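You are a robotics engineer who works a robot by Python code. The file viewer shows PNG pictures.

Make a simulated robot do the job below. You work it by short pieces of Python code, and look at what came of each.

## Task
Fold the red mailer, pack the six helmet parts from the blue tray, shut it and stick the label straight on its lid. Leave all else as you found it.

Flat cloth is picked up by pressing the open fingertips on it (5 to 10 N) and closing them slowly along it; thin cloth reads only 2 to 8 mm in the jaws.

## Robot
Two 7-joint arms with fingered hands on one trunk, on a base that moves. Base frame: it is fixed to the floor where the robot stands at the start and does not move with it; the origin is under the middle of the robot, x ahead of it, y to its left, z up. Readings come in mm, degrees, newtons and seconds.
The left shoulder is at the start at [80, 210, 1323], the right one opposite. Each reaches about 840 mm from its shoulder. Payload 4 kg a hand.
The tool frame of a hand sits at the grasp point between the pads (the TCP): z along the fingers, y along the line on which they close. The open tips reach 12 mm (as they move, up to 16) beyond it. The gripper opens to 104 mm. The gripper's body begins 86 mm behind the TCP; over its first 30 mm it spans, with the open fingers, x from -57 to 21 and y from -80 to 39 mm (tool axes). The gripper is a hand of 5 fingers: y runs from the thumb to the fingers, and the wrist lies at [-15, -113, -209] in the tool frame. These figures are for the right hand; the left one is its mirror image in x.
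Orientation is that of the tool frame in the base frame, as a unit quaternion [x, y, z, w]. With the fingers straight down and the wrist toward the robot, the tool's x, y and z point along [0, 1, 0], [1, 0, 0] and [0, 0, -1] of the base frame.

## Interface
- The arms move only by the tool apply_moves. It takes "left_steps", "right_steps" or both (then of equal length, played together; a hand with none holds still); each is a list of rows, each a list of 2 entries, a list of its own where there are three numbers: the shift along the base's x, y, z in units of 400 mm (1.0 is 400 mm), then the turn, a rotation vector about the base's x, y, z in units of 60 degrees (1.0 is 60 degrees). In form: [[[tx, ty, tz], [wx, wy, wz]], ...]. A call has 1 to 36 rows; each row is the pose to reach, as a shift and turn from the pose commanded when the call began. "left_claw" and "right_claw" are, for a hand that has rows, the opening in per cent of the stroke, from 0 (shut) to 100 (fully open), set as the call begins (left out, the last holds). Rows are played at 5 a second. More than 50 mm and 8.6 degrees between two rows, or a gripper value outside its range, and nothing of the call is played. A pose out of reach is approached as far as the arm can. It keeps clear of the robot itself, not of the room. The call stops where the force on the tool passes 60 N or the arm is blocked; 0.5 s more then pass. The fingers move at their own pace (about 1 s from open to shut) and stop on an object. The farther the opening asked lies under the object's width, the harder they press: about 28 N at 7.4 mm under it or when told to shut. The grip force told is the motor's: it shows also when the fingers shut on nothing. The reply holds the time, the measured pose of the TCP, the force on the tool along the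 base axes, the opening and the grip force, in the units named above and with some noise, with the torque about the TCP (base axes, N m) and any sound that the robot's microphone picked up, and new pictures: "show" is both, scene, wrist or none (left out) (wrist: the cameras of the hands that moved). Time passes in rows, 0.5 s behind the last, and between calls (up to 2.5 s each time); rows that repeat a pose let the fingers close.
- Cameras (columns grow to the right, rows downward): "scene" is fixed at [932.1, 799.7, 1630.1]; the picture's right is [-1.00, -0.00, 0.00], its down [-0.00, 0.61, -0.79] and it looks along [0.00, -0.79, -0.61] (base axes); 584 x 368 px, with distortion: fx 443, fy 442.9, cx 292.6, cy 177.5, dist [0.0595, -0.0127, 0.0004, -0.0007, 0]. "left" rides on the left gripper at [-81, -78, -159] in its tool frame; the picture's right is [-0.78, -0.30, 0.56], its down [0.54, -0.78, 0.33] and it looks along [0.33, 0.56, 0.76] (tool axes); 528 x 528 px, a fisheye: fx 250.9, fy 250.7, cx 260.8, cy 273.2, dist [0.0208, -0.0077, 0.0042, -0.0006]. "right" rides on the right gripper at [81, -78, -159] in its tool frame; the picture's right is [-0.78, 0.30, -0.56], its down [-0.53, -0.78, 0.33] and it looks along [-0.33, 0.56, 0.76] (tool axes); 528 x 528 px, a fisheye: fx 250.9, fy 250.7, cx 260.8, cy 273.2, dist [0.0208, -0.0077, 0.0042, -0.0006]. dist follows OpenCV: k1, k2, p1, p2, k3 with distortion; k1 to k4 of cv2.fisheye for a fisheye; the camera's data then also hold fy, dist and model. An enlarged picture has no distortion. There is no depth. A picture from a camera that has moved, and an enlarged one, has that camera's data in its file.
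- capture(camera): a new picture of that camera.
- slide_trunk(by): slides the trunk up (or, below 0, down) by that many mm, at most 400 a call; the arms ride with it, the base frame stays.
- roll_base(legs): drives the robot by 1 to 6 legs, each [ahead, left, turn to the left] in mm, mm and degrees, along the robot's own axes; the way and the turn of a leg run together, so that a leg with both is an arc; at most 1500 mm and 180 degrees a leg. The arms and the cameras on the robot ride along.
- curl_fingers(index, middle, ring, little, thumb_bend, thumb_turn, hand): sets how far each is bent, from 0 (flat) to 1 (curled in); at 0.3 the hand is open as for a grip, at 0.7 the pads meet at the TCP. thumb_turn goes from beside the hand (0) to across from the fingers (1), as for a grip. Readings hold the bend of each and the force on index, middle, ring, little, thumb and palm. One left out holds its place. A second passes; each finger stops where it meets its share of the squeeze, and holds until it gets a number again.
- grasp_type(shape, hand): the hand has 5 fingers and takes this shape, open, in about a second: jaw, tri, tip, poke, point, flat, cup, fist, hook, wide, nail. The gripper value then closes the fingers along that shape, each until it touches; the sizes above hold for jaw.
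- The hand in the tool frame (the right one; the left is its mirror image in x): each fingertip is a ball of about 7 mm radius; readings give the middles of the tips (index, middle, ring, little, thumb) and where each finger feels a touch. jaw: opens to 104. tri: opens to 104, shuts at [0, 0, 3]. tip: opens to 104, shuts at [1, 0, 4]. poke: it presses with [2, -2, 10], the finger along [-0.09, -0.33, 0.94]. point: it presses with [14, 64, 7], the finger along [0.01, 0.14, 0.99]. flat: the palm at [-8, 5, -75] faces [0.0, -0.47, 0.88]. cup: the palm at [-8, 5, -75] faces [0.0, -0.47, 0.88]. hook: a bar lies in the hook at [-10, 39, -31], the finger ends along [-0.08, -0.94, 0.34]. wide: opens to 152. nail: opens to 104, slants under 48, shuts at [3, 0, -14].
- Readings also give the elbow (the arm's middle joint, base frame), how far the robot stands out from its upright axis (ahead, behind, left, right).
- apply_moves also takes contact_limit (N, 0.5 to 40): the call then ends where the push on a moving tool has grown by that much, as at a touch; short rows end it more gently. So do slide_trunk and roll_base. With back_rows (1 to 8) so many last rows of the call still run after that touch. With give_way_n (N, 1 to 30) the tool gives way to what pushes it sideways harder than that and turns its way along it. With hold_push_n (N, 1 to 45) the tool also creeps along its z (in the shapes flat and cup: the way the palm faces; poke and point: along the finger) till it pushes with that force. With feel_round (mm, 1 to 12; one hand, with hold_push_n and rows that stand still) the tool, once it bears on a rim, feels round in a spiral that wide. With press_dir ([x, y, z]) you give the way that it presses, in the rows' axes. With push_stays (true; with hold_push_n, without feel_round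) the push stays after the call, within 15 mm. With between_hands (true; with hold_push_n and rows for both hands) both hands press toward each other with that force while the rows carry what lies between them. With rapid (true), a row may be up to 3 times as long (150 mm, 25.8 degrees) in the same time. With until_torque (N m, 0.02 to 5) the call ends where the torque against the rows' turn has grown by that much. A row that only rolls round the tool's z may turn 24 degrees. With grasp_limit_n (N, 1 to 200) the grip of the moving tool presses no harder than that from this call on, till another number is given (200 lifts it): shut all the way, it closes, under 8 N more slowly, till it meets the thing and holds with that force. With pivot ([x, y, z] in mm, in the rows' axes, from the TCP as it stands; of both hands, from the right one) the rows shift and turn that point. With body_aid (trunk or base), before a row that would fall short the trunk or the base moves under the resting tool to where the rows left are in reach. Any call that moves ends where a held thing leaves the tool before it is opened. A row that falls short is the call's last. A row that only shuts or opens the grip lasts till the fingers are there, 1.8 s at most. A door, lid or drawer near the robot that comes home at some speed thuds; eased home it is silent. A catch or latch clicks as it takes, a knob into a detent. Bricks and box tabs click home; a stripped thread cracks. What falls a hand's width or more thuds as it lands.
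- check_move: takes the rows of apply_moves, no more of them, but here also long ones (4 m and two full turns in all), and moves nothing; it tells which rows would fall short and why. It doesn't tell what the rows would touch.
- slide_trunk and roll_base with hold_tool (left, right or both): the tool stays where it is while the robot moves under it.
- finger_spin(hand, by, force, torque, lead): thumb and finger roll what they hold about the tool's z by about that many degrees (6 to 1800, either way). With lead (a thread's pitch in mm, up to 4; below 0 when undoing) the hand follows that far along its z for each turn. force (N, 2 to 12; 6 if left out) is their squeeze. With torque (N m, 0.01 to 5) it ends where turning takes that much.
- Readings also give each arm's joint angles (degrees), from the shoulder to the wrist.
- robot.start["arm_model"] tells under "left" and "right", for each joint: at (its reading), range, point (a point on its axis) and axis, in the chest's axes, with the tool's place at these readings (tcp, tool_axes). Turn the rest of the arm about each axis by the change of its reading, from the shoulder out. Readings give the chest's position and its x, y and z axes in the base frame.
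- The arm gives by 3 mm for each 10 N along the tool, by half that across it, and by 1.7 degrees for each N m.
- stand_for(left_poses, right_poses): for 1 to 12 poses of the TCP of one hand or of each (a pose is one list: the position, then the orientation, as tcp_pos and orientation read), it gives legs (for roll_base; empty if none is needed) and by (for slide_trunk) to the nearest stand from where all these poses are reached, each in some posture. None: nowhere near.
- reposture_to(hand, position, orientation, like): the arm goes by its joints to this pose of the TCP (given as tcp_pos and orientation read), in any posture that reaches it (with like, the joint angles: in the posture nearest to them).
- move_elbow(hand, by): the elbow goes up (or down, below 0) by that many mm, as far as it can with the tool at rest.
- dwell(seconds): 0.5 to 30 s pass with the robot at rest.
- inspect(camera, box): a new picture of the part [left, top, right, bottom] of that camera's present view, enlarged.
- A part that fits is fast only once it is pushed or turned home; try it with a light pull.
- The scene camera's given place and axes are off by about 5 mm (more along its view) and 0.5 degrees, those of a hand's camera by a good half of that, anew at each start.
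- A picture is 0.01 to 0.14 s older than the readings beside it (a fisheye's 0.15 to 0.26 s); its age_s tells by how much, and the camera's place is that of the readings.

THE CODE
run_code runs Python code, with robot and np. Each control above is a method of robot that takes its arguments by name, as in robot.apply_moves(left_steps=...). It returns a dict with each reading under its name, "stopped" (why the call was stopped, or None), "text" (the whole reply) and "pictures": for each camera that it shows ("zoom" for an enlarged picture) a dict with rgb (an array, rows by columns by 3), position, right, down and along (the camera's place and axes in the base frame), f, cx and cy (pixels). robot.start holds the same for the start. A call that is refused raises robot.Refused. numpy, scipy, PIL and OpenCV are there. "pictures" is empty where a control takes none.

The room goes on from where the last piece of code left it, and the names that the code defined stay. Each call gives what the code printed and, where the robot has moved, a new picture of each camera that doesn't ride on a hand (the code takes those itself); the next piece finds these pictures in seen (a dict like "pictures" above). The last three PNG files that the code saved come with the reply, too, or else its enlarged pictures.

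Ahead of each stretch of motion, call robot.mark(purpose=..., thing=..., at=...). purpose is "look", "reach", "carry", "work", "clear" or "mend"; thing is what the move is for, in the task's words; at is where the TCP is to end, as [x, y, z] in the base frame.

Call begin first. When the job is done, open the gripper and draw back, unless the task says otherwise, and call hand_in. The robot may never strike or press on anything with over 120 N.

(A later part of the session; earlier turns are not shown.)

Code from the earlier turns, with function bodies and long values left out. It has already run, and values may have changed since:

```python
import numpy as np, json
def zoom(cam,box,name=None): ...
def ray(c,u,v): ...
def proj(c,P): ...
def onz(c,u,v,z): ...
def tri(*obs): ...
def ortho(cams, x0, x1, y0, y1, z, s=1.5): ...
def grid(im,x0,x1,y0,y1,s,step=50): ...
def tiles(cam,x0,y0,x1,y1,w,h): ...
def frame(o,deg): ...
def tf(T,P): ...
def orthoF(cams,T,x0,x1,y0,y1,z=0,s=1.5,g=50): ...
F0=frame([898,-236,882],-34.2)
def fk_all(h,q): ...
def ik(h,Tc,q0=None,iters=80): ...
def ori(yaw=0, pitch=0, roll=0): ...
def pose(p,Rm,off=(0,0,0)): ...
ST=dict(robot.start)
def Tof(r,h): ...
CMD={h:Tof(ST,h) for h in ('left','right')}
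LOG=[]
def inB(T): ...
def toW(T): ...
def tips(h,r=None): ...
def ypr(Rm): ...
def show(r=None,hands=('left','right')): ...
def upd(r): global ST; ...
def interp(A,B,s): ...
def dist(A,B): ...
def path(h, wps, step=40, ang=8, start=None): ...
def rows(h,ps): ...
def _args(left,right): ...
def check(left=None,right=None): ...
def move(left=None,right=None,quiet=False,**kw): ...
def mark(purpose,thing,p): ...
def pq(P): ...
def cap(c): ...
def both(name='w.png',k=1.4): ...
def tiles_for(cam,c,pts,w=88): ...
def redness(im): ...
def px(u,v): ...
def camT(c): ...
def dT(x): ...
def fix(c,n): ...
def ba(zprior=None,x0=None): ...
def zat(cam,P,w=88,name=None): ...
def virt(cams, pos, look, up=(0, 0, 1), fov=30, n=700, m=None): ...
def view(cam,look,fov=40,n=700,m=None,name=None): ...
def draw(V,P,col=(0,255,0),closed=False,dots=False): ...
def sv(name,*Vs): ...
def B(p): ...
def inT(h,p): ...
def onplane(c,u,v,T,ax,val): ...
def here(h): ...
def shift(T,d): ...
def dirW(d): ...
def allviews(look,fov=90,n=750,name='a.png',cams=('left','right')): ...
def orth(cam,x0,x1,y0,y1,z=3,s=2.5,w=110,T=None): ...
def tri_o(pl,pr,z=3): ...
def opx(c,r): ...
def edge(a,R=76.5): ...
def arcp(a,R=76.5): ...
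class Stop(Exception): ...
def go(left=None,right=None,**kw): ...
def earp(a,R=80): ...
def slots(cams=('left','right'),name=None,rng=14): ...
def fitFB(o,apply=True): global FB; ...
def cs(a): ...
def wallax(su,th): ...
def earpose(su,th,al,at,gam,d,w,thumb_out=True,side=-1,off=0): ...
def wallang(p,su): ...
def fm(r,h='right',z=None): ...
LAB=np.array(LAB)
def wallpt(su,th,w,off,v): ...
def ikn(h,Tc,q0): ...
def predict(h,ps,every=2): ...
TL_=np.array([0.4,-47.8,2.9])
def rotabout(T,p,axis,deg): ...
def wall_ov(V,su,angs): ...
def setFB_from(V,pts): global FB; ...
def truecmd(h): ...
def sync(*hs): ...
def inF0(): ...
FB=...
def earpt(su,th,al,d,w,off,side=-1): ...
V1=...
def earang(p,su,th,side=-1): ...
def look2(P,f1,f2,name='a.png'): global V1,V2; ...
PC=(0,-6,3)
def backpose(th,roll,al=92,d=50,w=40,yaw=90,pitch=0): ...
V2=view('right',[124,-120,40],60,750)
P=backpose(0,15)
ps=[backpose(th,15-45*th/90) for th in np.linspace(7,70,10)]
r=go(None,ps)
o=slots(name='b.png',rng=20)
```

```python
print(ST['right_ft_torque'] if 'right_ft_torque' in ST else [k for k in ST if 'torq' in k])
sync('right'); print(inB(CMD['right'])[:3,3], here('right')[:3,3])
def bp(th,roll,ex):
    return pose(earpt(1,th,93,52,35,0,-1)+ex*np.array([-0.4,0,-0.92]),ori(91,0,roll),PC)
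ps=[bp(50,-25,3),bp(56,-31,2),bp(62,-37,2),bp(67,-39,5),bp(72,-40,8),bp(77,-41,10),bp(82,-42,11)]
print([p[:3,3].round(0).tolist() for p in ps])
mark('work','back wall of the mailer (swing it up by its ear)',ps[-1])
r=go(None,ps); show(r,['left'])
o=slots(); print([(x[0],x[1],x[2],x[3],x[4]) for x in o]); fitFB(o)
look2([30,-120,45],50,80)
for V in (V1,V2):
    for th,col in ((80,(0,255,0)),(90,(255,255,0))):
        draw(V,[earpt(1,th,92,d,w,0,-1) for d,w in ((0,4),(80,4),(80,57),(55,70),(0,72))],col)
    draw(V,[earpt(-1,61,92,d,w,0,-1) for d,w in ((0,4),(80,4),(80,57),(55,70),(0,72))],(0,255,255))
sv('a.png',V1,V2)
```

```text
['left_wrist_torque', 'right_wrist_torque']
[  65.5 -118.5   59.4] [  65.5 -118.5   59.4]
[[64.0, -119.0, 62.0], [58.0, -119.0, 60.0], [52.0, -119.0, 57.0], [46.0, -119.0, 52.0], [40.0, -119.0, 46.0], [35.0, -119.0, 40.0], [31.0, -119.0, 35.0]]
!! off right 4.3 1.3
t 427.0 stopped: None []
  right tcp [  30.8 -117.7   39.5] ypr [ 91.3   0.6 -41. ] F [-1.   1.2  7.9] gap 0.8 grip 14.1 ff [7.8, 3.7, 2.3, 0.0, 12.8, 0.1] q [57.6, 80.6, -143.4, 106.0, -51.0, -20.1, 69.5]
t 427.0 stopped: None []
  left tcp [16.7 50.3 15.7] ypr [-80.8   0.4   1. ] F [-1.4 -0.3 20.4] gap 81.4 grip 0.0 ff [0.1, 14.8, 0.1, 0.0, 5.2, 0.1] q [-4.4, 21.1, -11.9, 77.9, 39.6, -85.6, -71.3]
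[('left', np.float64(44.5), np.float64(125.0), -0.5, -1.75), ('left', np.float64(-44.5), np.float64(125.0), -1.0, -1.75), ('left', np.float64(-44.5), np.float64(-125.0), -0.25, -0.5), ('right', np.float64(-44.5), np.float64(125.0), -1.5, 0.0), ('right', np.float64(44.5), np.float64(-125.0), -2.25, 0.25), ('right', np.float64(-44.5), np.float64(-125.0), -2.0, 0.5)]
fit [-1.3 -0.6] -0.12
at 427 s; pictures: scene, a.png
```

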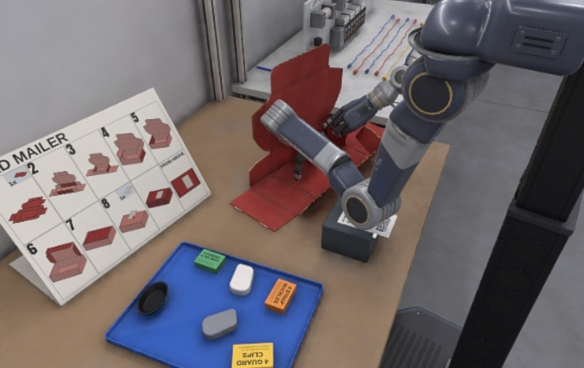

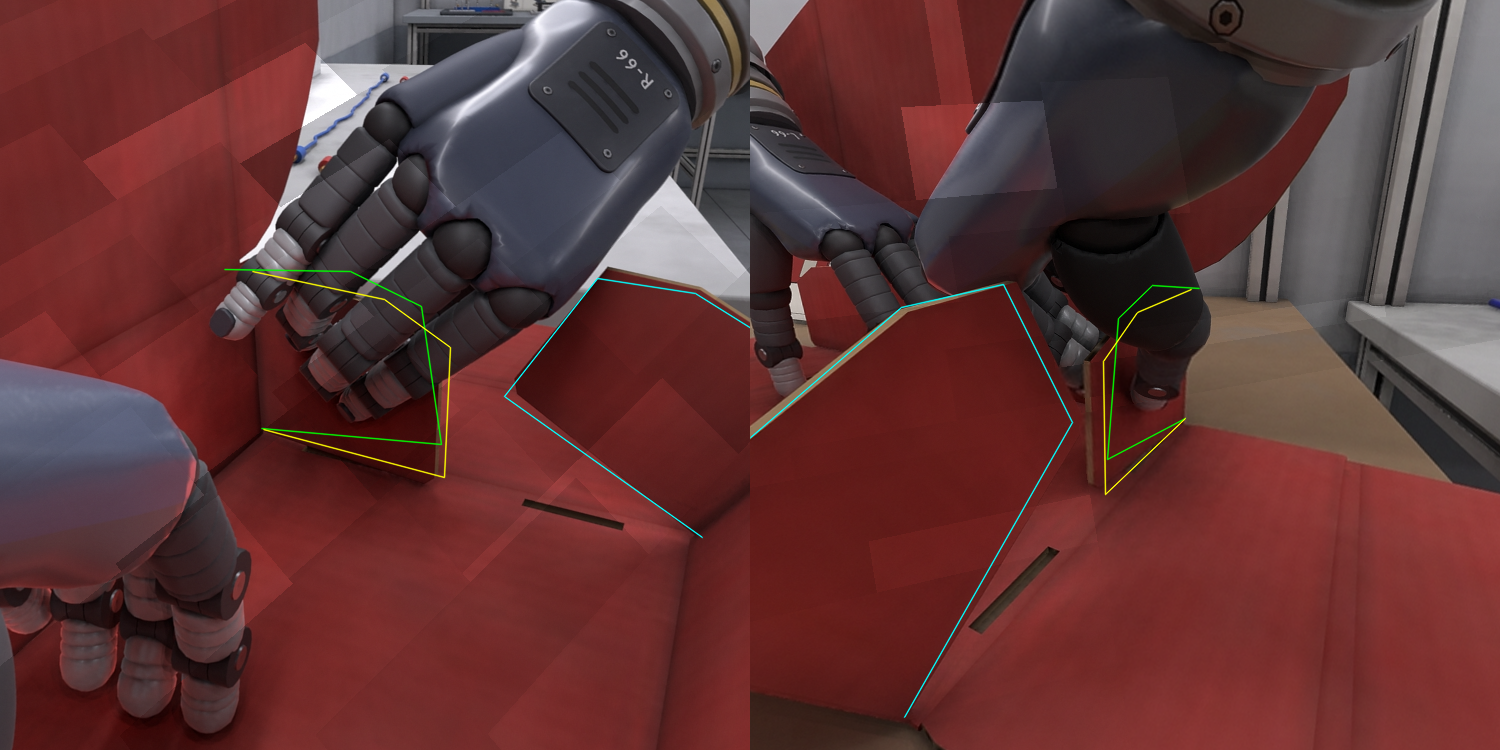

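```python
sync('left'); TLm=Tof(ST,'left'); tl=np.array([tf(np.linalg.inv(TLm),np.array(p,float)) for p in ST['left_fingertips']]); print(tl.round(1), inB(CMD['left'])[:3,3])
IL=np.array([-5.5,48,3.5]); 
RB=ori(-20,0,-8)
p1=[pose([8,60,35],ori(-76,0,0)), pose([15,130,75],ori(-45,0,-5)), pose([75,193,82],RB,IL), (pose([97,195,80],RB,IL),25),(pose([98,193,46],RB,IL),25)]
arc=[pose(earpt(1,90,al,62-4*al/150,44,9,1),ori(-20,0,-8*max(0,1-al/90)),IL) for al in np.linspace(10,146,9)]
ps1=path('left',p1)+arc
check(ps1,None); predict('left',ps1,3)
RF=ori(-20,20,0)
p2=[pose([-45,125,82],ori(-20,5,0),TL_), pose([-120,185,85],RF,TL_), pose([-140,190,66],RF,TL_),pose([-124,188,38],RF,TL_)]
arc2=[pose(earpt(-1,61,al,57,42,9,1),ori(-20,20-8*max(0,al-90)/60,0),TL_) for al in np.linspace(10,150,9)]
ps2=path('left',p2,start=ps1[-1])+arc2
print(len(ps1),len(ps2)); predict('left',ps1+ps2,3)
print('printer',[B(tf(F0,[u,v,75])).round(0) for u in (-320,-186) for v in (116,251)], [B(np.array(p)).round(0) for p in (LAB.values() if isinstance(LAB,dict) else LAB)])
```

```text
[[-913.5  253.5  876.6]
 [-898.6  244.7  877.4]
 [-885.4  235.9  882.1]
 [-872.6  229.2  895.7]
 [-858.7  332.6  879.2]] [15.8 52.9  6. ]
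every row is in reach
left fingertips at the last pose, as now bent (base frame): [[937.0, -196.0, 923.0], [952.0, -188.0, 923.0], [966.0, -180.0, 928.0], [979.0, -172.0, 942.0], [895.0, -109.0, 925.0]]
2 [ -1.  17.  -8.  91.  35. -88. -54.] elbow [-304.  212.  154.] wrist [-24. 207. 263.] 0.0
5 [  3.  15.  -3.  97.  30. -88. -39.] elbow [-315.  213.  151.] wrist [-47. 251. 284.] 0.0
8 [  7.  15.   2.  98.  26. -86. -30.] elbow [-315.  216.  151.] wrist [-60. 295. 290.] 0.0
11 [  7.  16.   2.  89.  26. -79. -32.] elbow [-309.  217.  153.] wrist [-37. 295. 254.] 0.0
14 [  5.   5.   0. 102.  23. -78. -31.] elbow [-364.  203.  146.] wrist [-91. 267. 256.] 0.0
17 [ -1.  -2.  -5. 109.  13. -73. -21.] elbow [-400.  200.  147.] wrist [-121.  206.  258.] 0.0
20 [ -6.   3. -11. 105.   7. -72. -11.] elbow [-376.  205.  145.] wrist [-101.  159.  258.] 0.0
21 16
2 [ -1.  17.  -8.  91.  35. -88. -54.] elbow [-304.  212.  154.] wrist [-24. 207. 263.] 0.0
5 [  3.  15.  -3.  97.  30. -88. -39.] elbow [-315.  213.  151.] wrist [-47. 251. 284.] 0.0
8 [  7.  15.   2.  98.  26. -86. -30.] elbow [-315.  216.  151.] wrist [-60. 295. 290.] 0.0
11 [  7.  16.   2.  89.  26. -79. -32.] elbow [-309.  217.  153.] wrist [-37. 295. 254.] 0.0
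14 [  5.   5.   0. 102.  23. -78. -31.] elbow [-364.  203.  146.] wrist [-91. 267. 256.] 0.0
17 [ -1.  -2.  -5. 109.  13. -73. -21.] elbow [-400.  200.  147.] wrist [-121.  206.  258.] 0.0
20 [ -6.   3. -11. 105.   7. -72. -11.] elbow [-376.  205.  145.] wrist [-101.  159.  258.] 0.0
23 [ -2.  -8.  -7. 119.  14. -67. -19.] elbow [-432.  198.  151.] wrist [-161.  194.  280.] 0.0
26 [  2. -33.   8. 126.  44. -50. -50.] elbow [-548.  168.  204.] wrist [-261.  250.  243.] 0.0
29 [  2. -22.   3. 117.  37. -49. -45.] elbow [-499.  179.  174.] wrist [-210.  242.  224.] 0.0
32 [  1. -15.  -6. 116.  24. -50. -30.] elbow [-467.  190.  161.] wrist [-178.  206.  242.] 0.0
35 [ -3. -11. -17. 115.   6. -54. -11.] elbow [-447.  201.  155.] wrist [-166.  150.  251.] 0.0
36 [ -4. -11. -19. 115.   2. -56.  -7.] elbow [-446.  203.  155.] wrist [-169.  134.  250.] 0.0
printer [array([-291.,  105.,   78.]), array([-307.,  239.,   78.]), array([-158.,  121.,   78.]), array([-174.,  255.,   78.])] [array([-193.,  158.,   75.]), array([-303.,  125.,   74.]), array([-215.,  232.,   75.]), array([-325.,  198.,   75.])]
at 427 s; pictures: scene
```

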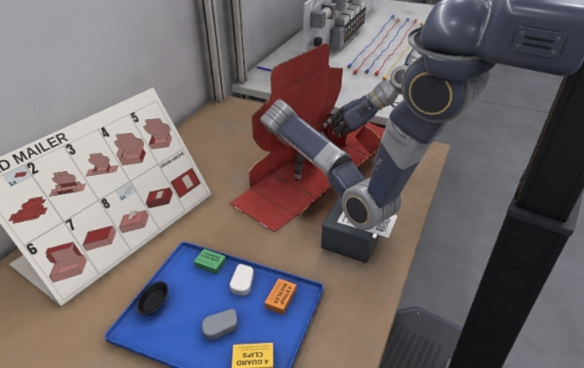

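```python
print(ST['left_fingertips'])
IL=np.array(ST['left_fingertips'][0],float); print(IL)
p1=[pose([8,60,35],ori(-76,0,0)), pose([15,130,75],ori(-45,0,-5)), pose([75,193,82],RB,IL), (pose([98,195,80],RB,IL),25),(pose([99,193,46],RB,IL),25)]
mark('reach','left back ear of the mailer',p1[-1][0])
r=go(path('left',p1),None); print(tips('left')); show(r,['right'])
V1=view('left',[84,170,40],60,750); V2=view('scene',[40,100,50],22,750)
for V in (V1,V2): draw(V,[earpt(1,90,0,d,w,0,1) for d,w in ((0,4),(80,4),(80,57),(55,70),(0,72))],(0,255,0))
sv('a.png',V1,V2)
```

```text
[[-5.6, 48.3, 4.4], [11.7, 47.9, 3.8], [27.6, 48.4, -0.8], [42.2, 47.1, -14.2], [-0.7, -47.8, 3.3]]
[-5.6 48.3  4.4]
!! off left 14.8 3.3
t 429.9 stopped: None []
  left tcp [ 59.5 220.1  63.1] ypr [-18.9   2.7  -7. ] F [-0.1  5.5 20.8] gap 83.1 grip 0.1 ff [22.5, 0.1, 0.0, 0.0, 0.0, 0.0] q [6.9, 15.4, 2.1, 92.4, 26.8, -78.2, -31.7]
[[110.7 199.8  63.6]
 [107.7 215.   59.9]
 [114.9 230.   61.9]
 [116.3 246.5  73.9]
 [ 12.8 235.2  58. ]]
t 429.9 stopped: None []
  right tcp [  32.2 -116.8   39.6] ypr [ 91.3   0.9 -41.3] F [-0.8 -1.   9.2] gap 1.0 grip 13.9 ff [9.8, 3.6, 0.9, 0.0, 13.7, 0.0] q [58.0, 80.2, -143.3, 105.9, -51.5, -20.0, 69.5]
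at 431 s; pictures: scene, a.png
```

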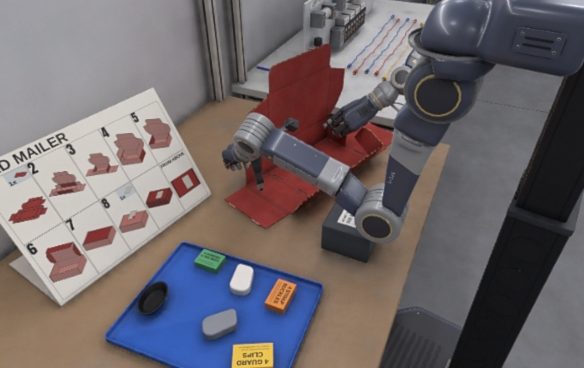

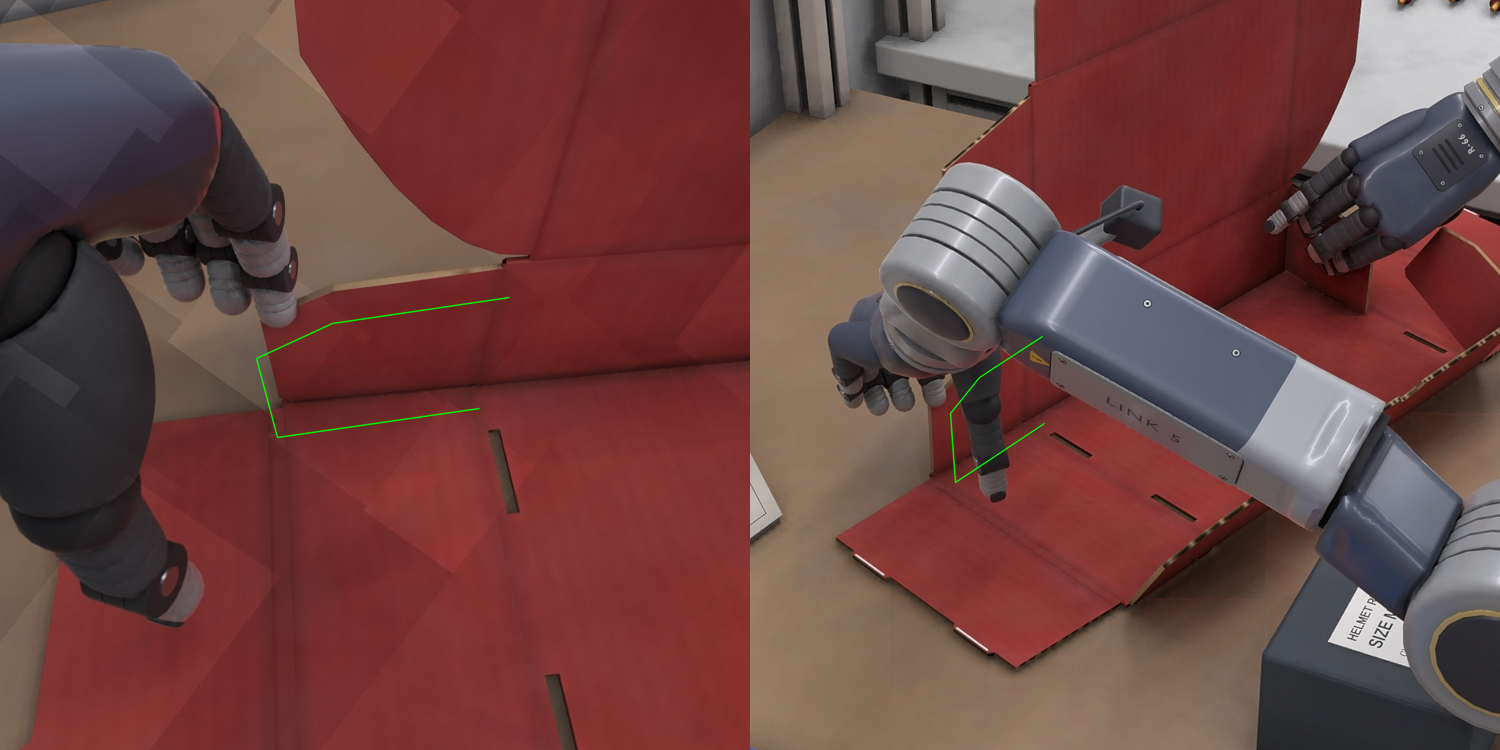

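```python
o=slots(name='b.png',rng=26); print([(x[0],float(x[1]),float(x[2]),x[3],x[4],x[5]) for x in o]); fitFB(o,apply=False)
```

```text
[('left', 44.5, 125.0, 13.25, 2.25, 0.88), ('left', -44.5, 125.0, 12.75, 7.0, 0.89), ('right', 44.5, -125.0, 1.5, 3.5, 0.64), ('right', -44.5, -125.0, 1.0, 9.25, 0.9)]
fit [7.1 5.5] -2.74
at 431 s; pictures: b.png
```

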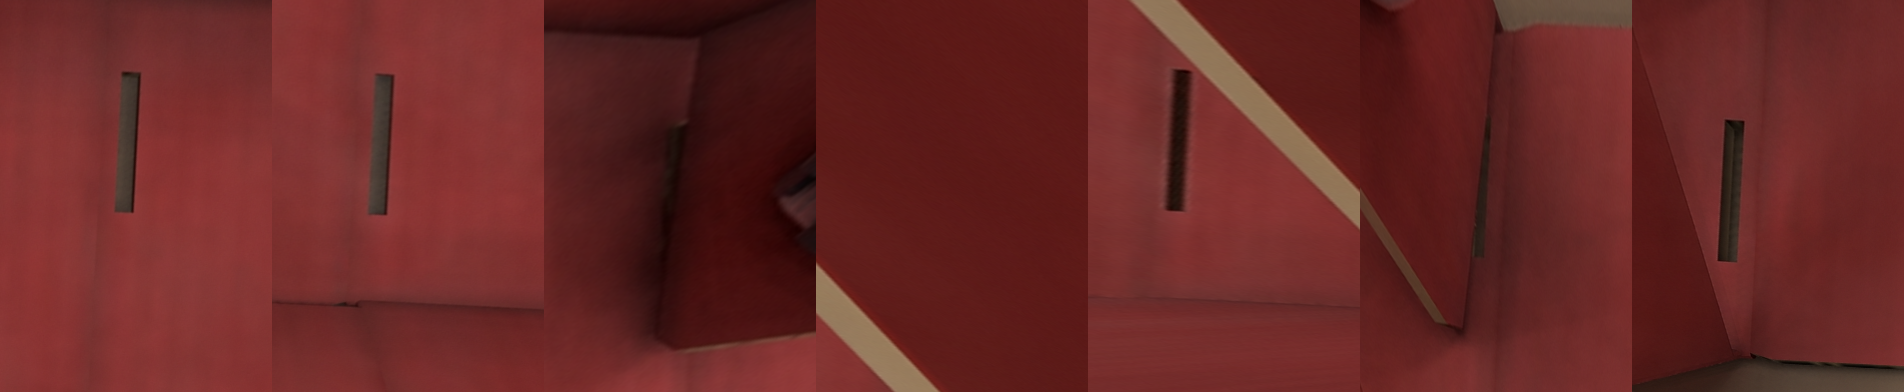

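```python
fitFB(o); print(inF0()); print(tips('left'))
V1=view('left',[84,170,40],50,750); V2=view('scene',[84,170,50],14,750)
for V in (V1,V2):
    for th,col in ((90,(0,255,0)),(82,(255,255,0))):
        draw(V,[earpt(1,th,0,d,w,0,1) for d,w in ((0,4),(80,4),(80,57),(55,70),(0,72))],col)
sv('a.png',V1,V2)
```

```text
fit [7.1 5.5] -2.74
(array([-36.2, -18.8,  -3.5]), np.float64(-9.6))
[[ 94.2 199.   63.6]
 [ 90.4 214.1  59.9]
 [ 96.9 229.3  61.9]
 [ 97.6 245.9  73.9]
 [ -5.2 229.7  58. ]]
at 431 s; pictures: a.png
```

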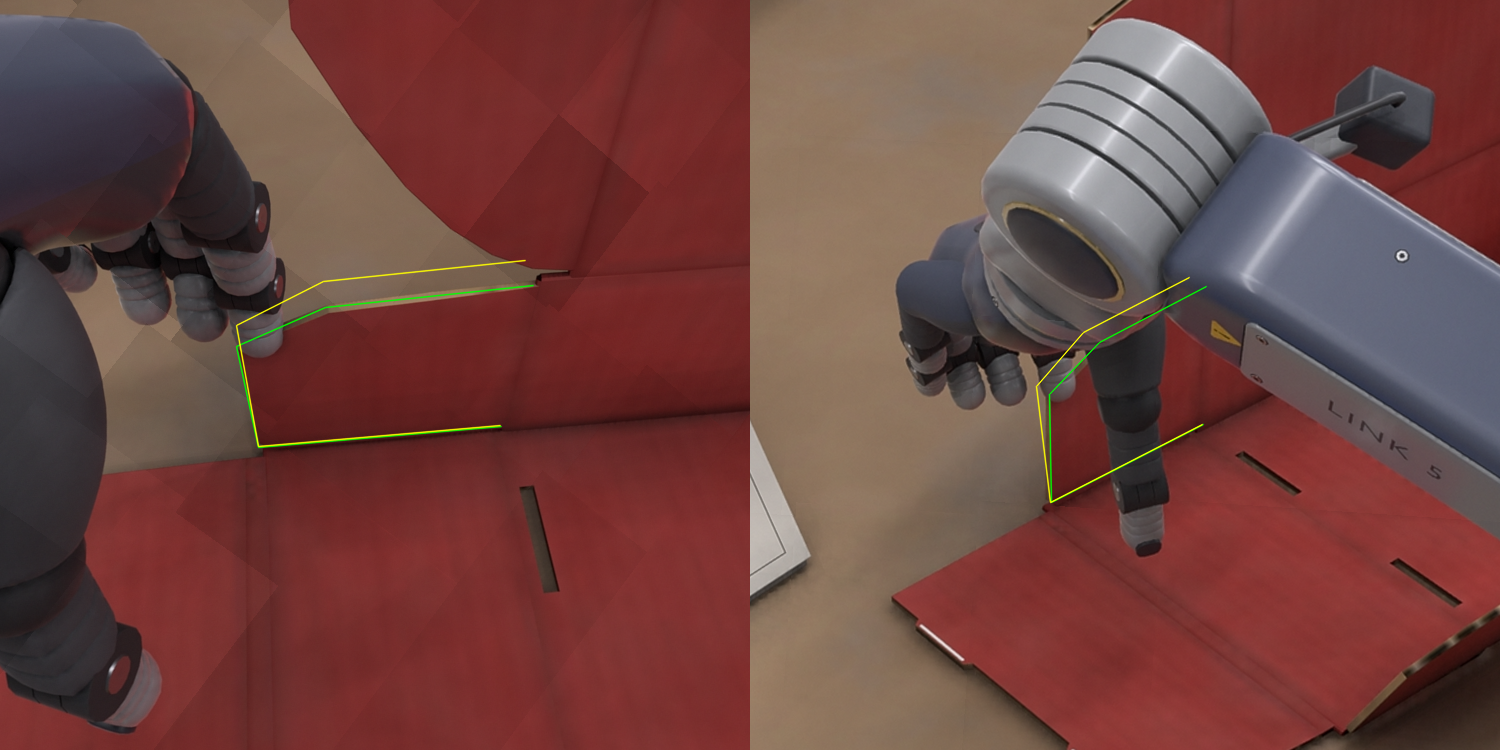

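```python
V1=view('left',[90,199,60],16,750); V2=view('scene',[90,199,60],6,750)
for V in (V1,V2):
    draw(V,[earpt(1,90,0,d,w,0,1) for d,w in ((0,4),(80,4),(80,57),(55,70),(0,72))],(0,255,0)); draw(V,tips('left'),(0,255,255),dots=True)
sv('a.png',V1,V2)
print([ (k,ST[k]) for k in ST if k.startswith('left') and ('touch' in k or 'bend' in k or 'torque' in k or 'fingertips' in k)])
print(LOG[-1]['text'][:2500])
```

```text
[('left_wrist_torque', [-1.12, -0.55, 0.3]), ('left_bend', [0.34, 0.39, 0.39, 0.41, 0.38, 0.98]), ('left_fingertips', [[-2.7, 55.0, 2.5], [11.1, 47.1, 4.1], [27.2, 49.3, 0.2], [41.7, 46.0, -13.8], [-0.1, -49.2, 2.8]]), ('left_touch', [[-3.5, 55.8, 1.8], None, None, None, None])]
time: 429.9
left_tcp_pos: [1038.0, -103.9, 941.6]
left_orientation: [0.963, 0.26, -0.053, 0.039]
left_ft_force: [3.5, 4.2, 20.8]
left_wrist_torque: [-1.12, -0.55, 0.3]
left_finger_gap: 83.1
left_grasp_force: 0.1
left_shape: jaw
left_bend: [0.34, 0.39, 0.39, 0.41, 0.38, 0.98]
left_finger forces: [22.5, 0.1, 0.0, 0.0, 0.0, 0.0]
left_fingertips: [[-2.7, 55.0, 2.5], [11.1, 47.1, 4.1], [27.2, 49.3, 0.2], [41.7, 46.0, -13.8], [-0.1, -49.2, 2.8]]
left_touch: [[-3.5, 55.8, 1.8], -, -, -, -]
left_joint angles: [6.9, 15.4, 2.1, 92.4, 26.8, -78.2, -31.7]
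left_elbow: [758.8, 135.5, 1032.6]
right_tcp_pos: [796.0, -339.9, 918.1]
right_orientation: [0.316, 0.881, -0.113, 0.334]
right_ft_force: [-1.3, -0.2, 9.2]
right_wrist_torque: [-0.05, -0.03, -0.01]
right_finger_gap: 1.0
right_grasp_force: 13.9
right_shape: jaw
right_bend: [0.71, 0.71, 0.71, 0.44, 0.67, 1.0]
right_finger forces: [9.8, 3.6, 0.9, 0.0, 13.7, 0.0]
right_fingertips: [[1.3, 2.9, 3.7], [-12.1, 1.2, 2.7], [-29.2, 1.1, 0.3], [-43.3, 43.6, -12.5], [-1.3, -9.9, 2.7]]
right_touch: [[2.1, -1.7, 3.4], [-10.2, -2.1, 3.6], [-26.2, -5.1, 0.0], -, [-0.8, -4.2, 3.3]]
right_joint angles: [58.0, 80.2, -143.3, 105.9, -51.5, -20.0, 69.5]
right_elbow: [451.4, -481.5, 1289.9]
left joints allow a turn about the tool's z of: [160.0, -200.0]
trunk travel left (down, up): [-699.0, 141.0]
robot x, y, heading: [521.4, 32.7, -33.4]
stands out: [583.0, 270.0, 313.0, 544.0]
chest position: [519.7, 34.0, 1324.8]
chest axes: [[0.8356, -0.5493, 0.0009], [0.5493, 0.8356, -0.0001], [-0.0007, 0.0006, 1.0]]
at 431 s; pictures: a.png
```

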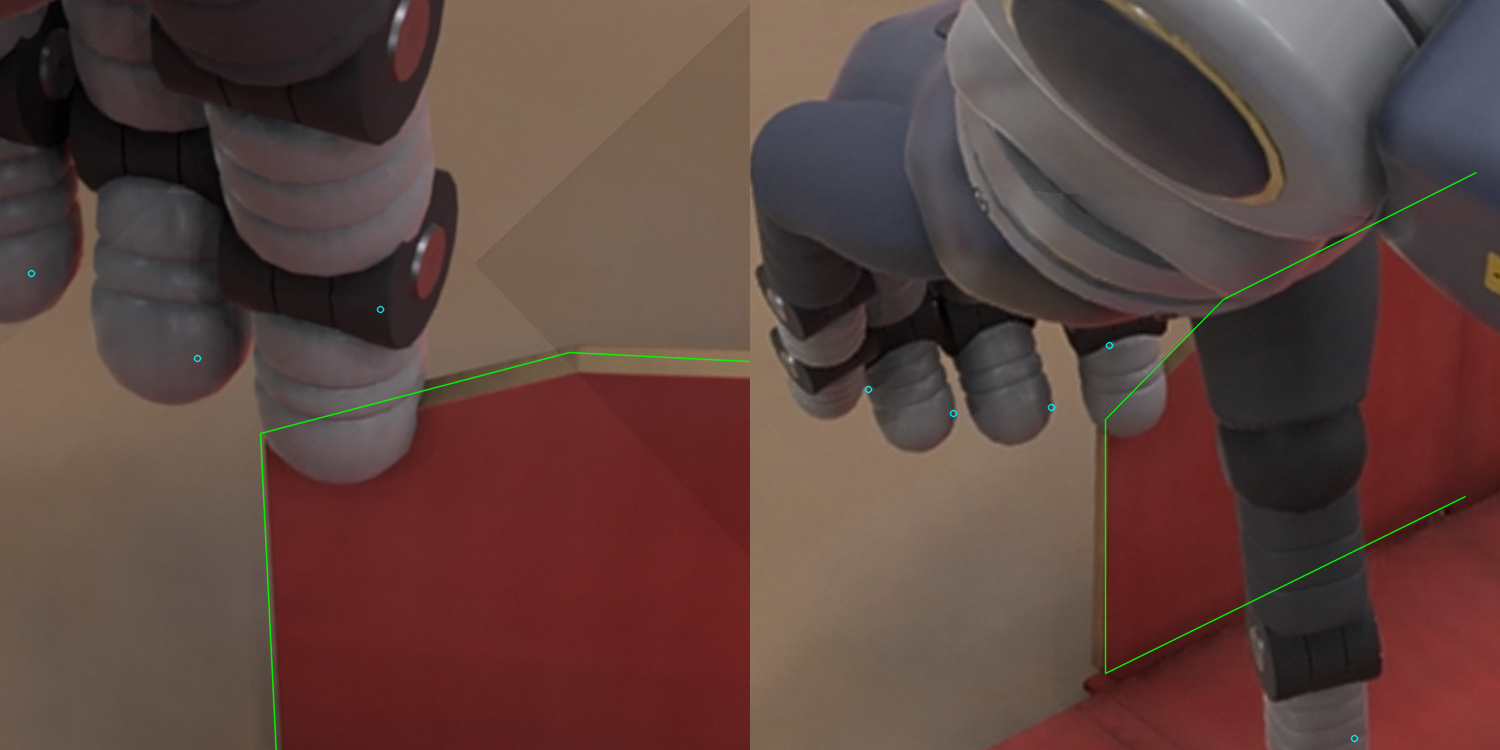

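```python
print(inB(CMD['left'])[:3,3], ypr(inB(CMD['left'])[:3,:3])); T=inB(truecmd('left')); print(T[:3,3], ypr(T[:3,:3]))
```

```text
[ 38.5 211.9  49.6] [-17.3  -0.   -8. ]
[ 35.3 212.6  48.6] [-18.5  -0.5  -6.2]
at 431 s; pictures: scene
```

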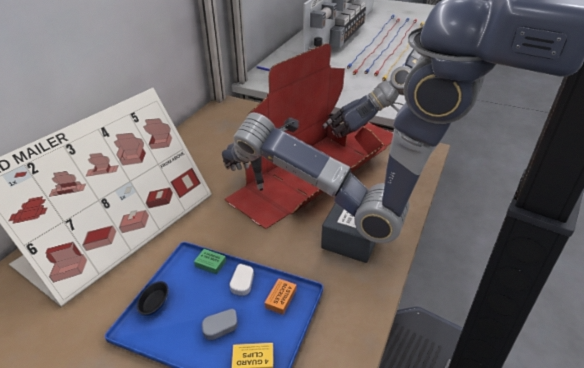

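```python
sync('left'); IL=np.array([-5.6,48.3,4.4]); RB=ori(-18,0,-7)
p1=[(pose([84,197,80],RB,IL),20),(pose([101,196,79],RB,IL),20),(pose([101,193,46],RB,IL),20)]
mark('mend','left back ear of the mailer (get behind it)',p1[-1][0])
r=go(path('left',p1),None); print(tips('left'))
assert abs(r['left_ft_force'][2])<4
def arcB(als): return [pose(earpt(1,90,al,63-5*al/150,44,9,1),ori(-18,0,-7*max(0,1-al/90)),IL) for al in als]
ps=arcB(np.linspace(8,80,6))
mark('work','left back ear of the mailer (fold it in)',arcB([146])[0])
r=go(ps,None); print(tips('left'))
o=slots(rng=16); print([(x[0],float(x[1]),float(x[2]),x[3],x[4],x[5]) for x in o]); fitFB(o); print(inF0())
V1=view('left',[40,130,40],60,750); V2=view('scene',[40,130,50],16,750)
for V in (V1,V2): draw(V,[earpt(1,90,80,d,w,0,1) for d,w in ((0,4),(80,4),(80,57),(55,70),(0,72))],(0,255,0))
sv('a.png',V1,V2)
```

```text
t 432.3 stopped: None []
  left tcp [ 59.2 213.4  50.7] ypr [-16.3   0.1  -8.2] F [ 0.6 -0.4 -0.5] gap 82.8 grip 0.0 ff [0.0, 0.0, 0.1, 0.0, 0.0, 0.0] q [6.1, 19.3, 1.5, 86.5, 25.9, -78.2, -30.6]
[[103.5 193.7  47.8]
 [107.3 210.2  45.1]
 [114.  225.4  46.7]
 [116.6 241.9  59.3]
 [ 11.8 226.8  47.9]]
t 434.0 stopped: None []
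  left tcp [-15.5 165.9  50.5] ypr [-15.9   0.6  -2.2] F [-0.2  5.2 -0.1] gap 82.8 grip 0.1 ff [5.0, 0.2, 0.1, 0.0, 0.0, 0.0] q [1.4, 1.4, -2.8, 106.6, 17.3, -74.4, -24.0]
[[ 26.8 148.7  47.7]
 [ 32.8 163.5  46.5]
 [ 39.4 178.5  49.8]
 [ 41.2 193.7  64.1]
 [-62.9 179.1  47.2]]
[]
fit [-0.  0.] 0.0
(array([-36.2, -18.8,  -3.5]), np.float64(-9.6))
at 434 s; pictures: scene, a.png
```

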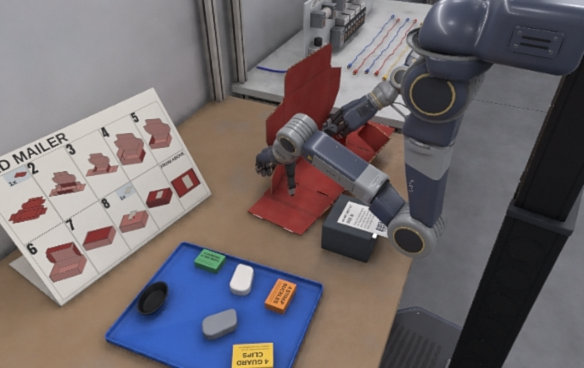

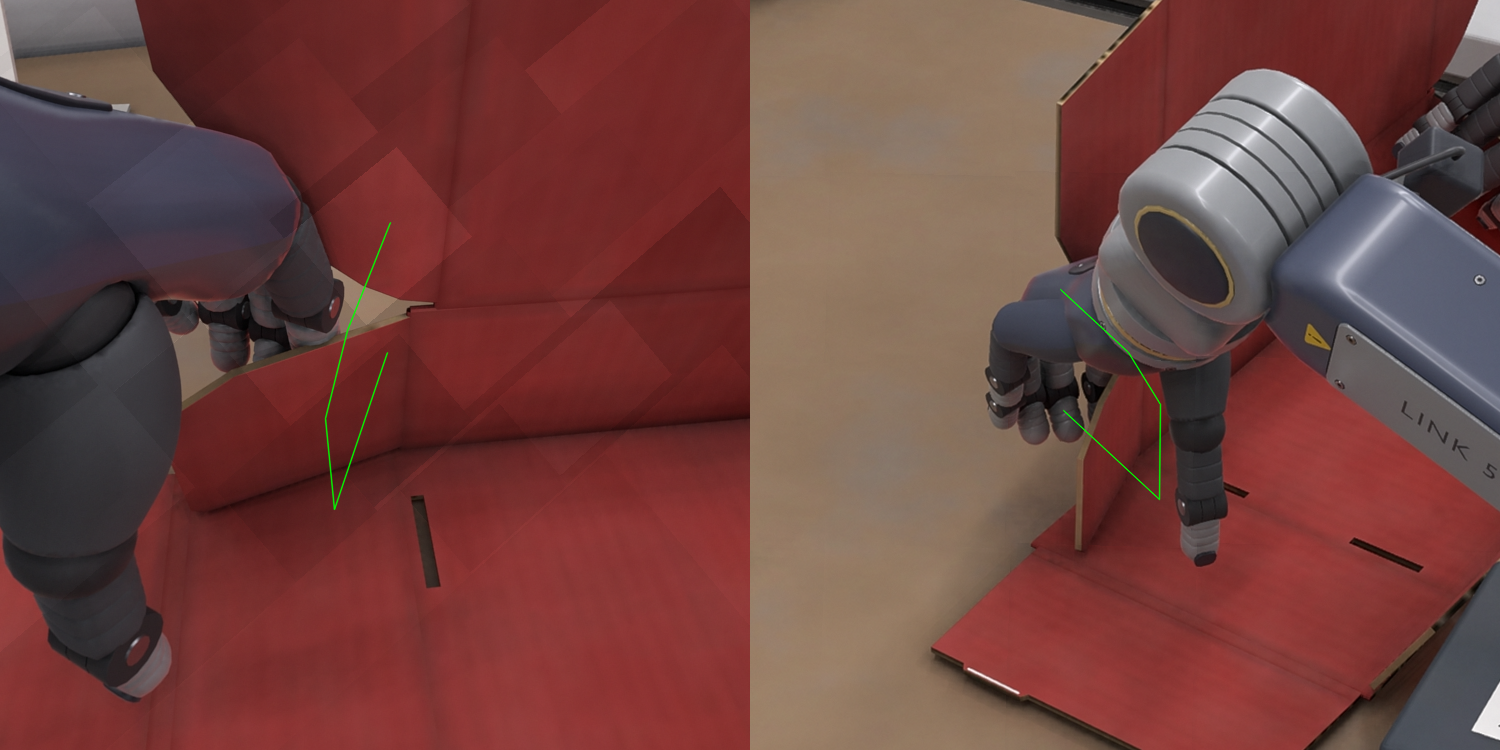

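```python
p1_=onplane(V1,418,496,FB,2,3); p2_=onplane(V1,434,587,FB,2,3); print(p1_,p2_)
c_=(p1_+p2_)/2; a0=np.arctan2(125+128,44.5-84); a1=np.arctan2(c_[1]+128,c_[0]-84); print(np.degrees(a1-a0))
FB=FB@frame([84,-128,0],np.degrees(a1-a0))@frame([-84,128,0],0)
o=slots(rng=16); print([(x[0],float(x[1]),float(x[2]),x[3],x[4],x[5]) for x in o]); fitFB(o); print(inF0())
show(ST); print(tips('left'),tips('right'), ST['left_touch'])
look2([40,0,40],100,90)
for V in (V1,V2):
    draw(V,[earpt(1,90,20,d,w,0,1) for d,w in ((0,4),(80,4),(80,57),(55,70),(0,72))],(0,255,0))
    draw(V,[earpt(1,90,103,d,w,0,-1) for d,w in ((0,4),(80,4),(80,57),(55,70),(0,72))],(0,255,0))
    draw(V,[earpt(-1,61,90,d,w,0,-1) for d,w in ((0,4),(80,4),(80,57),(55,70),(0,72))],(0,255,255))
sv('a.png',V1,V2)
Vs=view('scene',[0,0,30],35,1100,800); sv('b.png',Vs)
```

```text
[ 14.3 111.9   3. ] [-20.  105.3   3. ]
11.284625851902415
[('left', 44.5, 125.0, 0.75, -3.5, 0.98), ('left', -44.5, 125.0, -0.5, -3.0, 0.98), ('left', -44.5, -125.0, -2.0, -1.75, 0.77), ('right', 44.5, 125.0, 9.75, 11.0, 0.74), ('right', -44.5, 125.0, 5.75, 12.0, 0.77), ('right', 44.5, -125.0, 4.5, 1.0, 0.97), ('right', -44.5, -125.0, 2.75, 1.25, 0.9)]
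fit [2.9 2.4] -0.39
(array([-59.6, -31.1,  -3.5]), np.float64(1.3))
t 434.0 stopped: None []
  left tcp [ 39.8 177.6  50.5] ypr [-26.8   0.6  -2.2] F [ 0.7  5.1 -0.1] gap 82.8 grip 0.1 ff [5.0, 0.2, 0.1, 0.0, 0.0, 0.0] q [1.4, 1.4, -2.8, 106.6, 17.3, -74.4, -24.0]
  right tcp [  33.5 -114.8   38.7] ypr [ 83.    0.9 -41.2] F [-1.1 -0.9  7.6] gap 0.0 grip 13.7 ff [8.9, 1.8, 0.5, 0.0, 13.6, 0.1] q [58.2, 80.3, -143.4, 106.0, -51.5, -20.1, 69.5]
[[ 78.2 152.7  47.7]
 [ 86.8 166.1  46.5]
 [ 96.1 179.6  49.8]
 [100.8 194.2  64.1]
 [ -4.2 199.5  47.2]] [[  30.9 -112.7   31.8]
 [  44.5 -113.5   43.1]
 [  55.6 -116.4   57.7]
 [  62.5  -74.6   77.1]
 [  33.3 -125.3   36.2]] [[-9.9, 50.1, -51.7], None, None, None, None]
at 434 s; pictures: a.png, b.png
```

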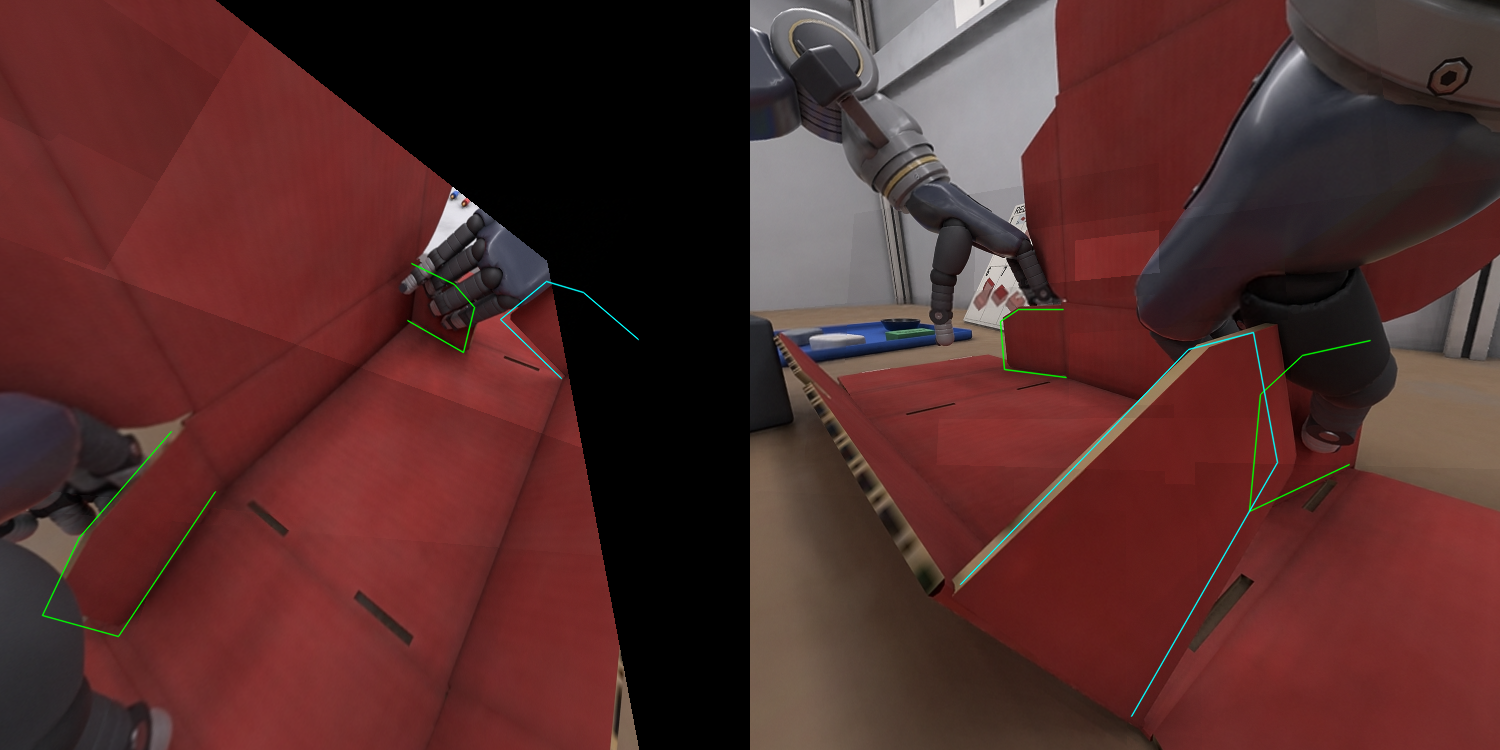

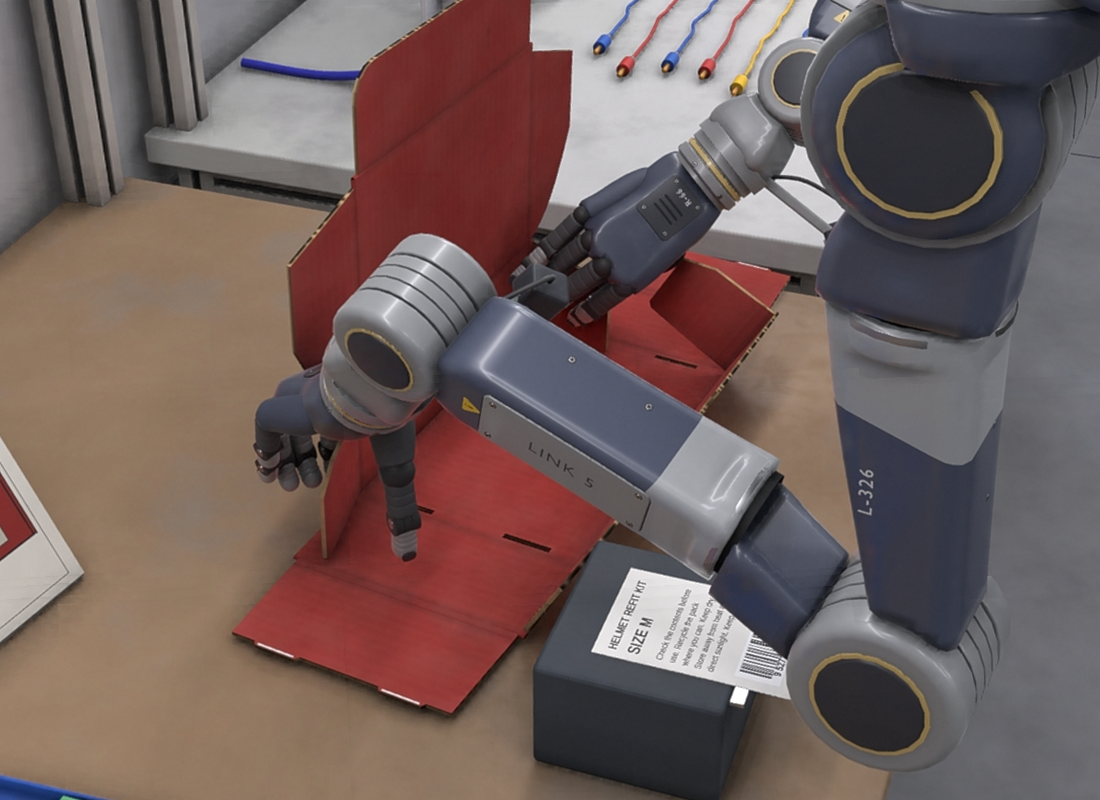

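```python
sync(); C=inB(CMD['right']); print(C[:3,3],ypr(C[:3,:3]))
C2=rotabout(C,[84,0,1.5],[0,1,0],-2.5); C2=rotabout(C2,[34,-122,37],[1,0,0],-1.0); C2=shift(C2,[0,0,-5.5])
RB=ori(-22,0,-6)
PL=pose(earpt(1,90,24,64,44,10,1),RB,IL)
mark('mend','mailer (hold it firmly, finger back to the ear tip)',PL)
pl=path('left',[PL],step=14); pr=[interp(C,C2,(i+1)/len(pl)) for i in range(len(pl))]
r=go(pl,pr,right_claw=0,grasp_limit_n=28); print(tips('left'),r['right_wrist_torque'])
o=slots(rng=12); print([(x[0],float(x[1]),float(x[2]),x[3],x[4],x[5]) for x in o]); fitFB(o); print(inF0())
V1=view('left',[50,150,40],60,750); V2=view('right',[30,-120,20],50,750)
draw(V1,[earpt(1,91,22,d,w,0,1) for d,w in ((0,4),(80,4),(80,57),(55,70),(0,72))],(0,255,0))
draw(V2,[earpt(1,91,100,d,w,0,-1) for d,w in ((0,4),(80,4),(80,57),(55,70),(0,72))],(0,255,0))
sv('a.png',V1,V2)
```

```text
[  30.3 -115.2   35. ] [ 83.3   1.2 -41.3]
!! off right 9.9 1.2
t 435.1 stopped: None []
  left tcp [ 25.2 214.5  49.4] ypr [-21.8   0.   -5.5] F [ 1.1 -0.4  0.5] gap 82.0 grip 0.0 ff [0.9, 0.0, 0.0, 0.1, 0.1, 0.1] q [5.5, -1.1, 1.3, 108.4, 21.3, -76.5, -25.7]
  right tcp [  31.3 -115.3   36.6] ypr [ 83.5  -0.2 -42.9] F [ 1.4 -1.1 25.7] gap 0.0 grip 28.0 ff [17.2, 7.6, 3.5, 0.0, 37.0, 0.0] q [59.8, 77.8, -143.0, 106.0, -49.0, -21.0, 62.7]
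[[ 68.5 191.   46.2]
 [ 72.9 207.   44.3]
 [ 81.  221.4  46.6]
 [ 84.9 237.   60. ]
 [-20.7 232.4  46.6]] [0.23, 0.65, 0.07]
[('left', 44.5, 125.0, -4.75, -1.75, 0.95), ('left', -44.5, 125.0, -5.5, -3.75, 0.95), ('left', -44.5, -125.0, 1.0, -4.0, 0.74), ('right', 44.5, 125.0, -1.0, 3.0, 0.71), ('right', -44.5, 125.0, -3.5, 3.0, 0.74), ('right', 44.5, -125.0, 2.5, -1.75, 0.96), ('right', -44.5, -125.0, 0.75, -3.5, 0.89)]
fit [-1.1 -1.1] 1.17
(array([-60.7, -32.2,  -3.5]), np.float64(2.4))
at 435 s; pictures: scene, a.png
```

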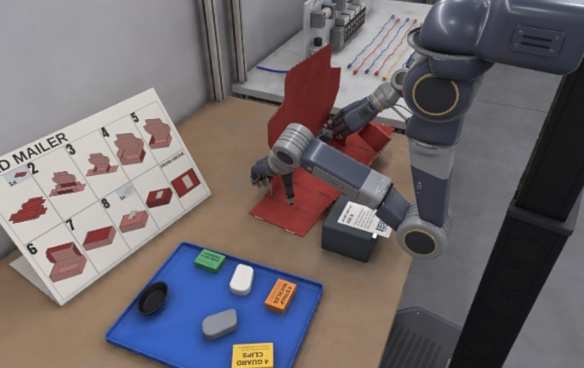

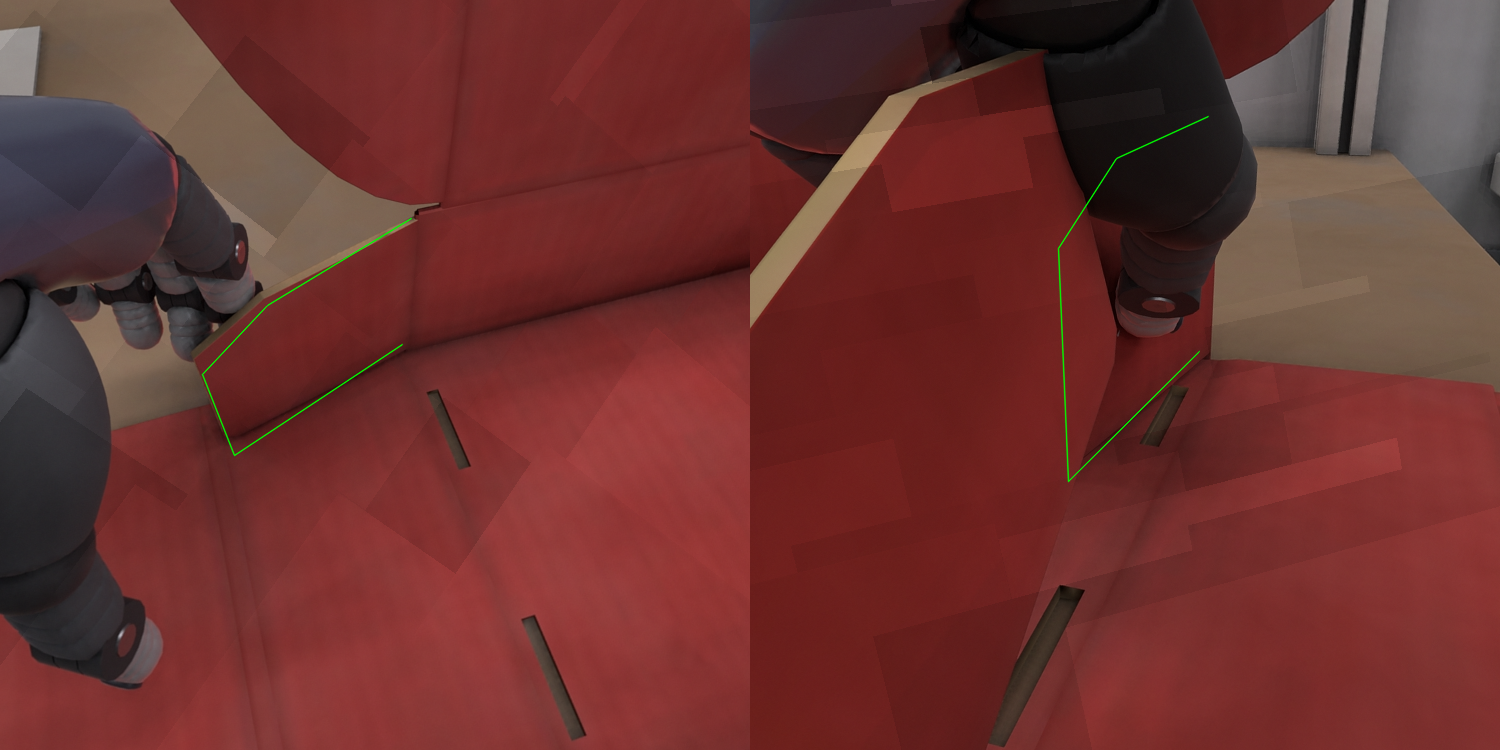

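```python
def arcB(als): return [pose(earpt(1,91,al,64-6*al/150,44,9,1),ori(-22,0,-6*max(0,1-al/90)),IL) for al in als]
ps=arcB(np.linspace(34,84,5))
mark('work','left back ear of the mailer (fold it in)',arcB([140])[0])
r=go(ps,None); print(tips('left')); show(r,['right'])
o=slots(rng=20); print([(x[0],float(x[1]),float(x[2]),x[3],x[4],x[5]) for x in o]); fitFB(o); print(inF0())
V1=view('left',[40,130,40],60,750); V2=view('scene',[-20,130,50],22,750)
for V in (V1,V2): draw(V,[earpt(1,91,84,d,w,0,1) for d,w in ((0,4),(80,4),(80,57),(55,70),(0,72))],(0,255,0))
sv('a.png',V1,V2)
```

```text
t 436.6 stopped: None []
  left tcp [-17.5 169.4  50.3] ypr [-21.    0.3   0.1] F [2.  3.7 0.6] gap 82.6 grip 0.1 ff [4.9, 0.0, 0.0, 0.0, 0.1, 0.0] q [-1.5, -12.3, -8.2, 117.9, 4.7, -69.1, -10.8]
[[ 24.2 148.1  46.7]
 [ 30.5 162.8  46.5]
 [ 38.3 177.1  50.4]
 [ 41.4 191.5  65.3]
 [-63.4 186.9  47.3]]
t 436.6 stopped: None []
  right tcp [  29.9 -114.7   36.5] ypr [ 82.3  -0.3 -43. ] F [ 1.3 -2.3 25.4] gap 0.0 grip 28.2 ff [17.2, 7.3, 3.3, 0.0, 36.9, 0.1] q [59.9, 77.8, -143.0, 106.0, -49.1, -21.0, 62.7]
[('left', 44.5, 125.0, -0.25, -4.0, 0.98), ('left', -44.5, 125.0, -1.75, -4.0, 0.97), ('left', -44.5, -125.0, -2.25, -4.25, 0.8), ('right', 44.5, 125.0, 4.0, 4.5, 0.81), ('right', -44.5, 125.0, 1.0, 5.75, 0.76), ('right', 44.5, -125.0, 1.5, -1.5, 0.97), ('right', -44.5, -125.0, -0.75, -1.0, 0.93)]
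fit [ 0.1 -0.7] -0.21
(array([-60.6, -32.9,  -3.5]), np.float64(2.2))
at 437 s; pictures: scene, a.png
```

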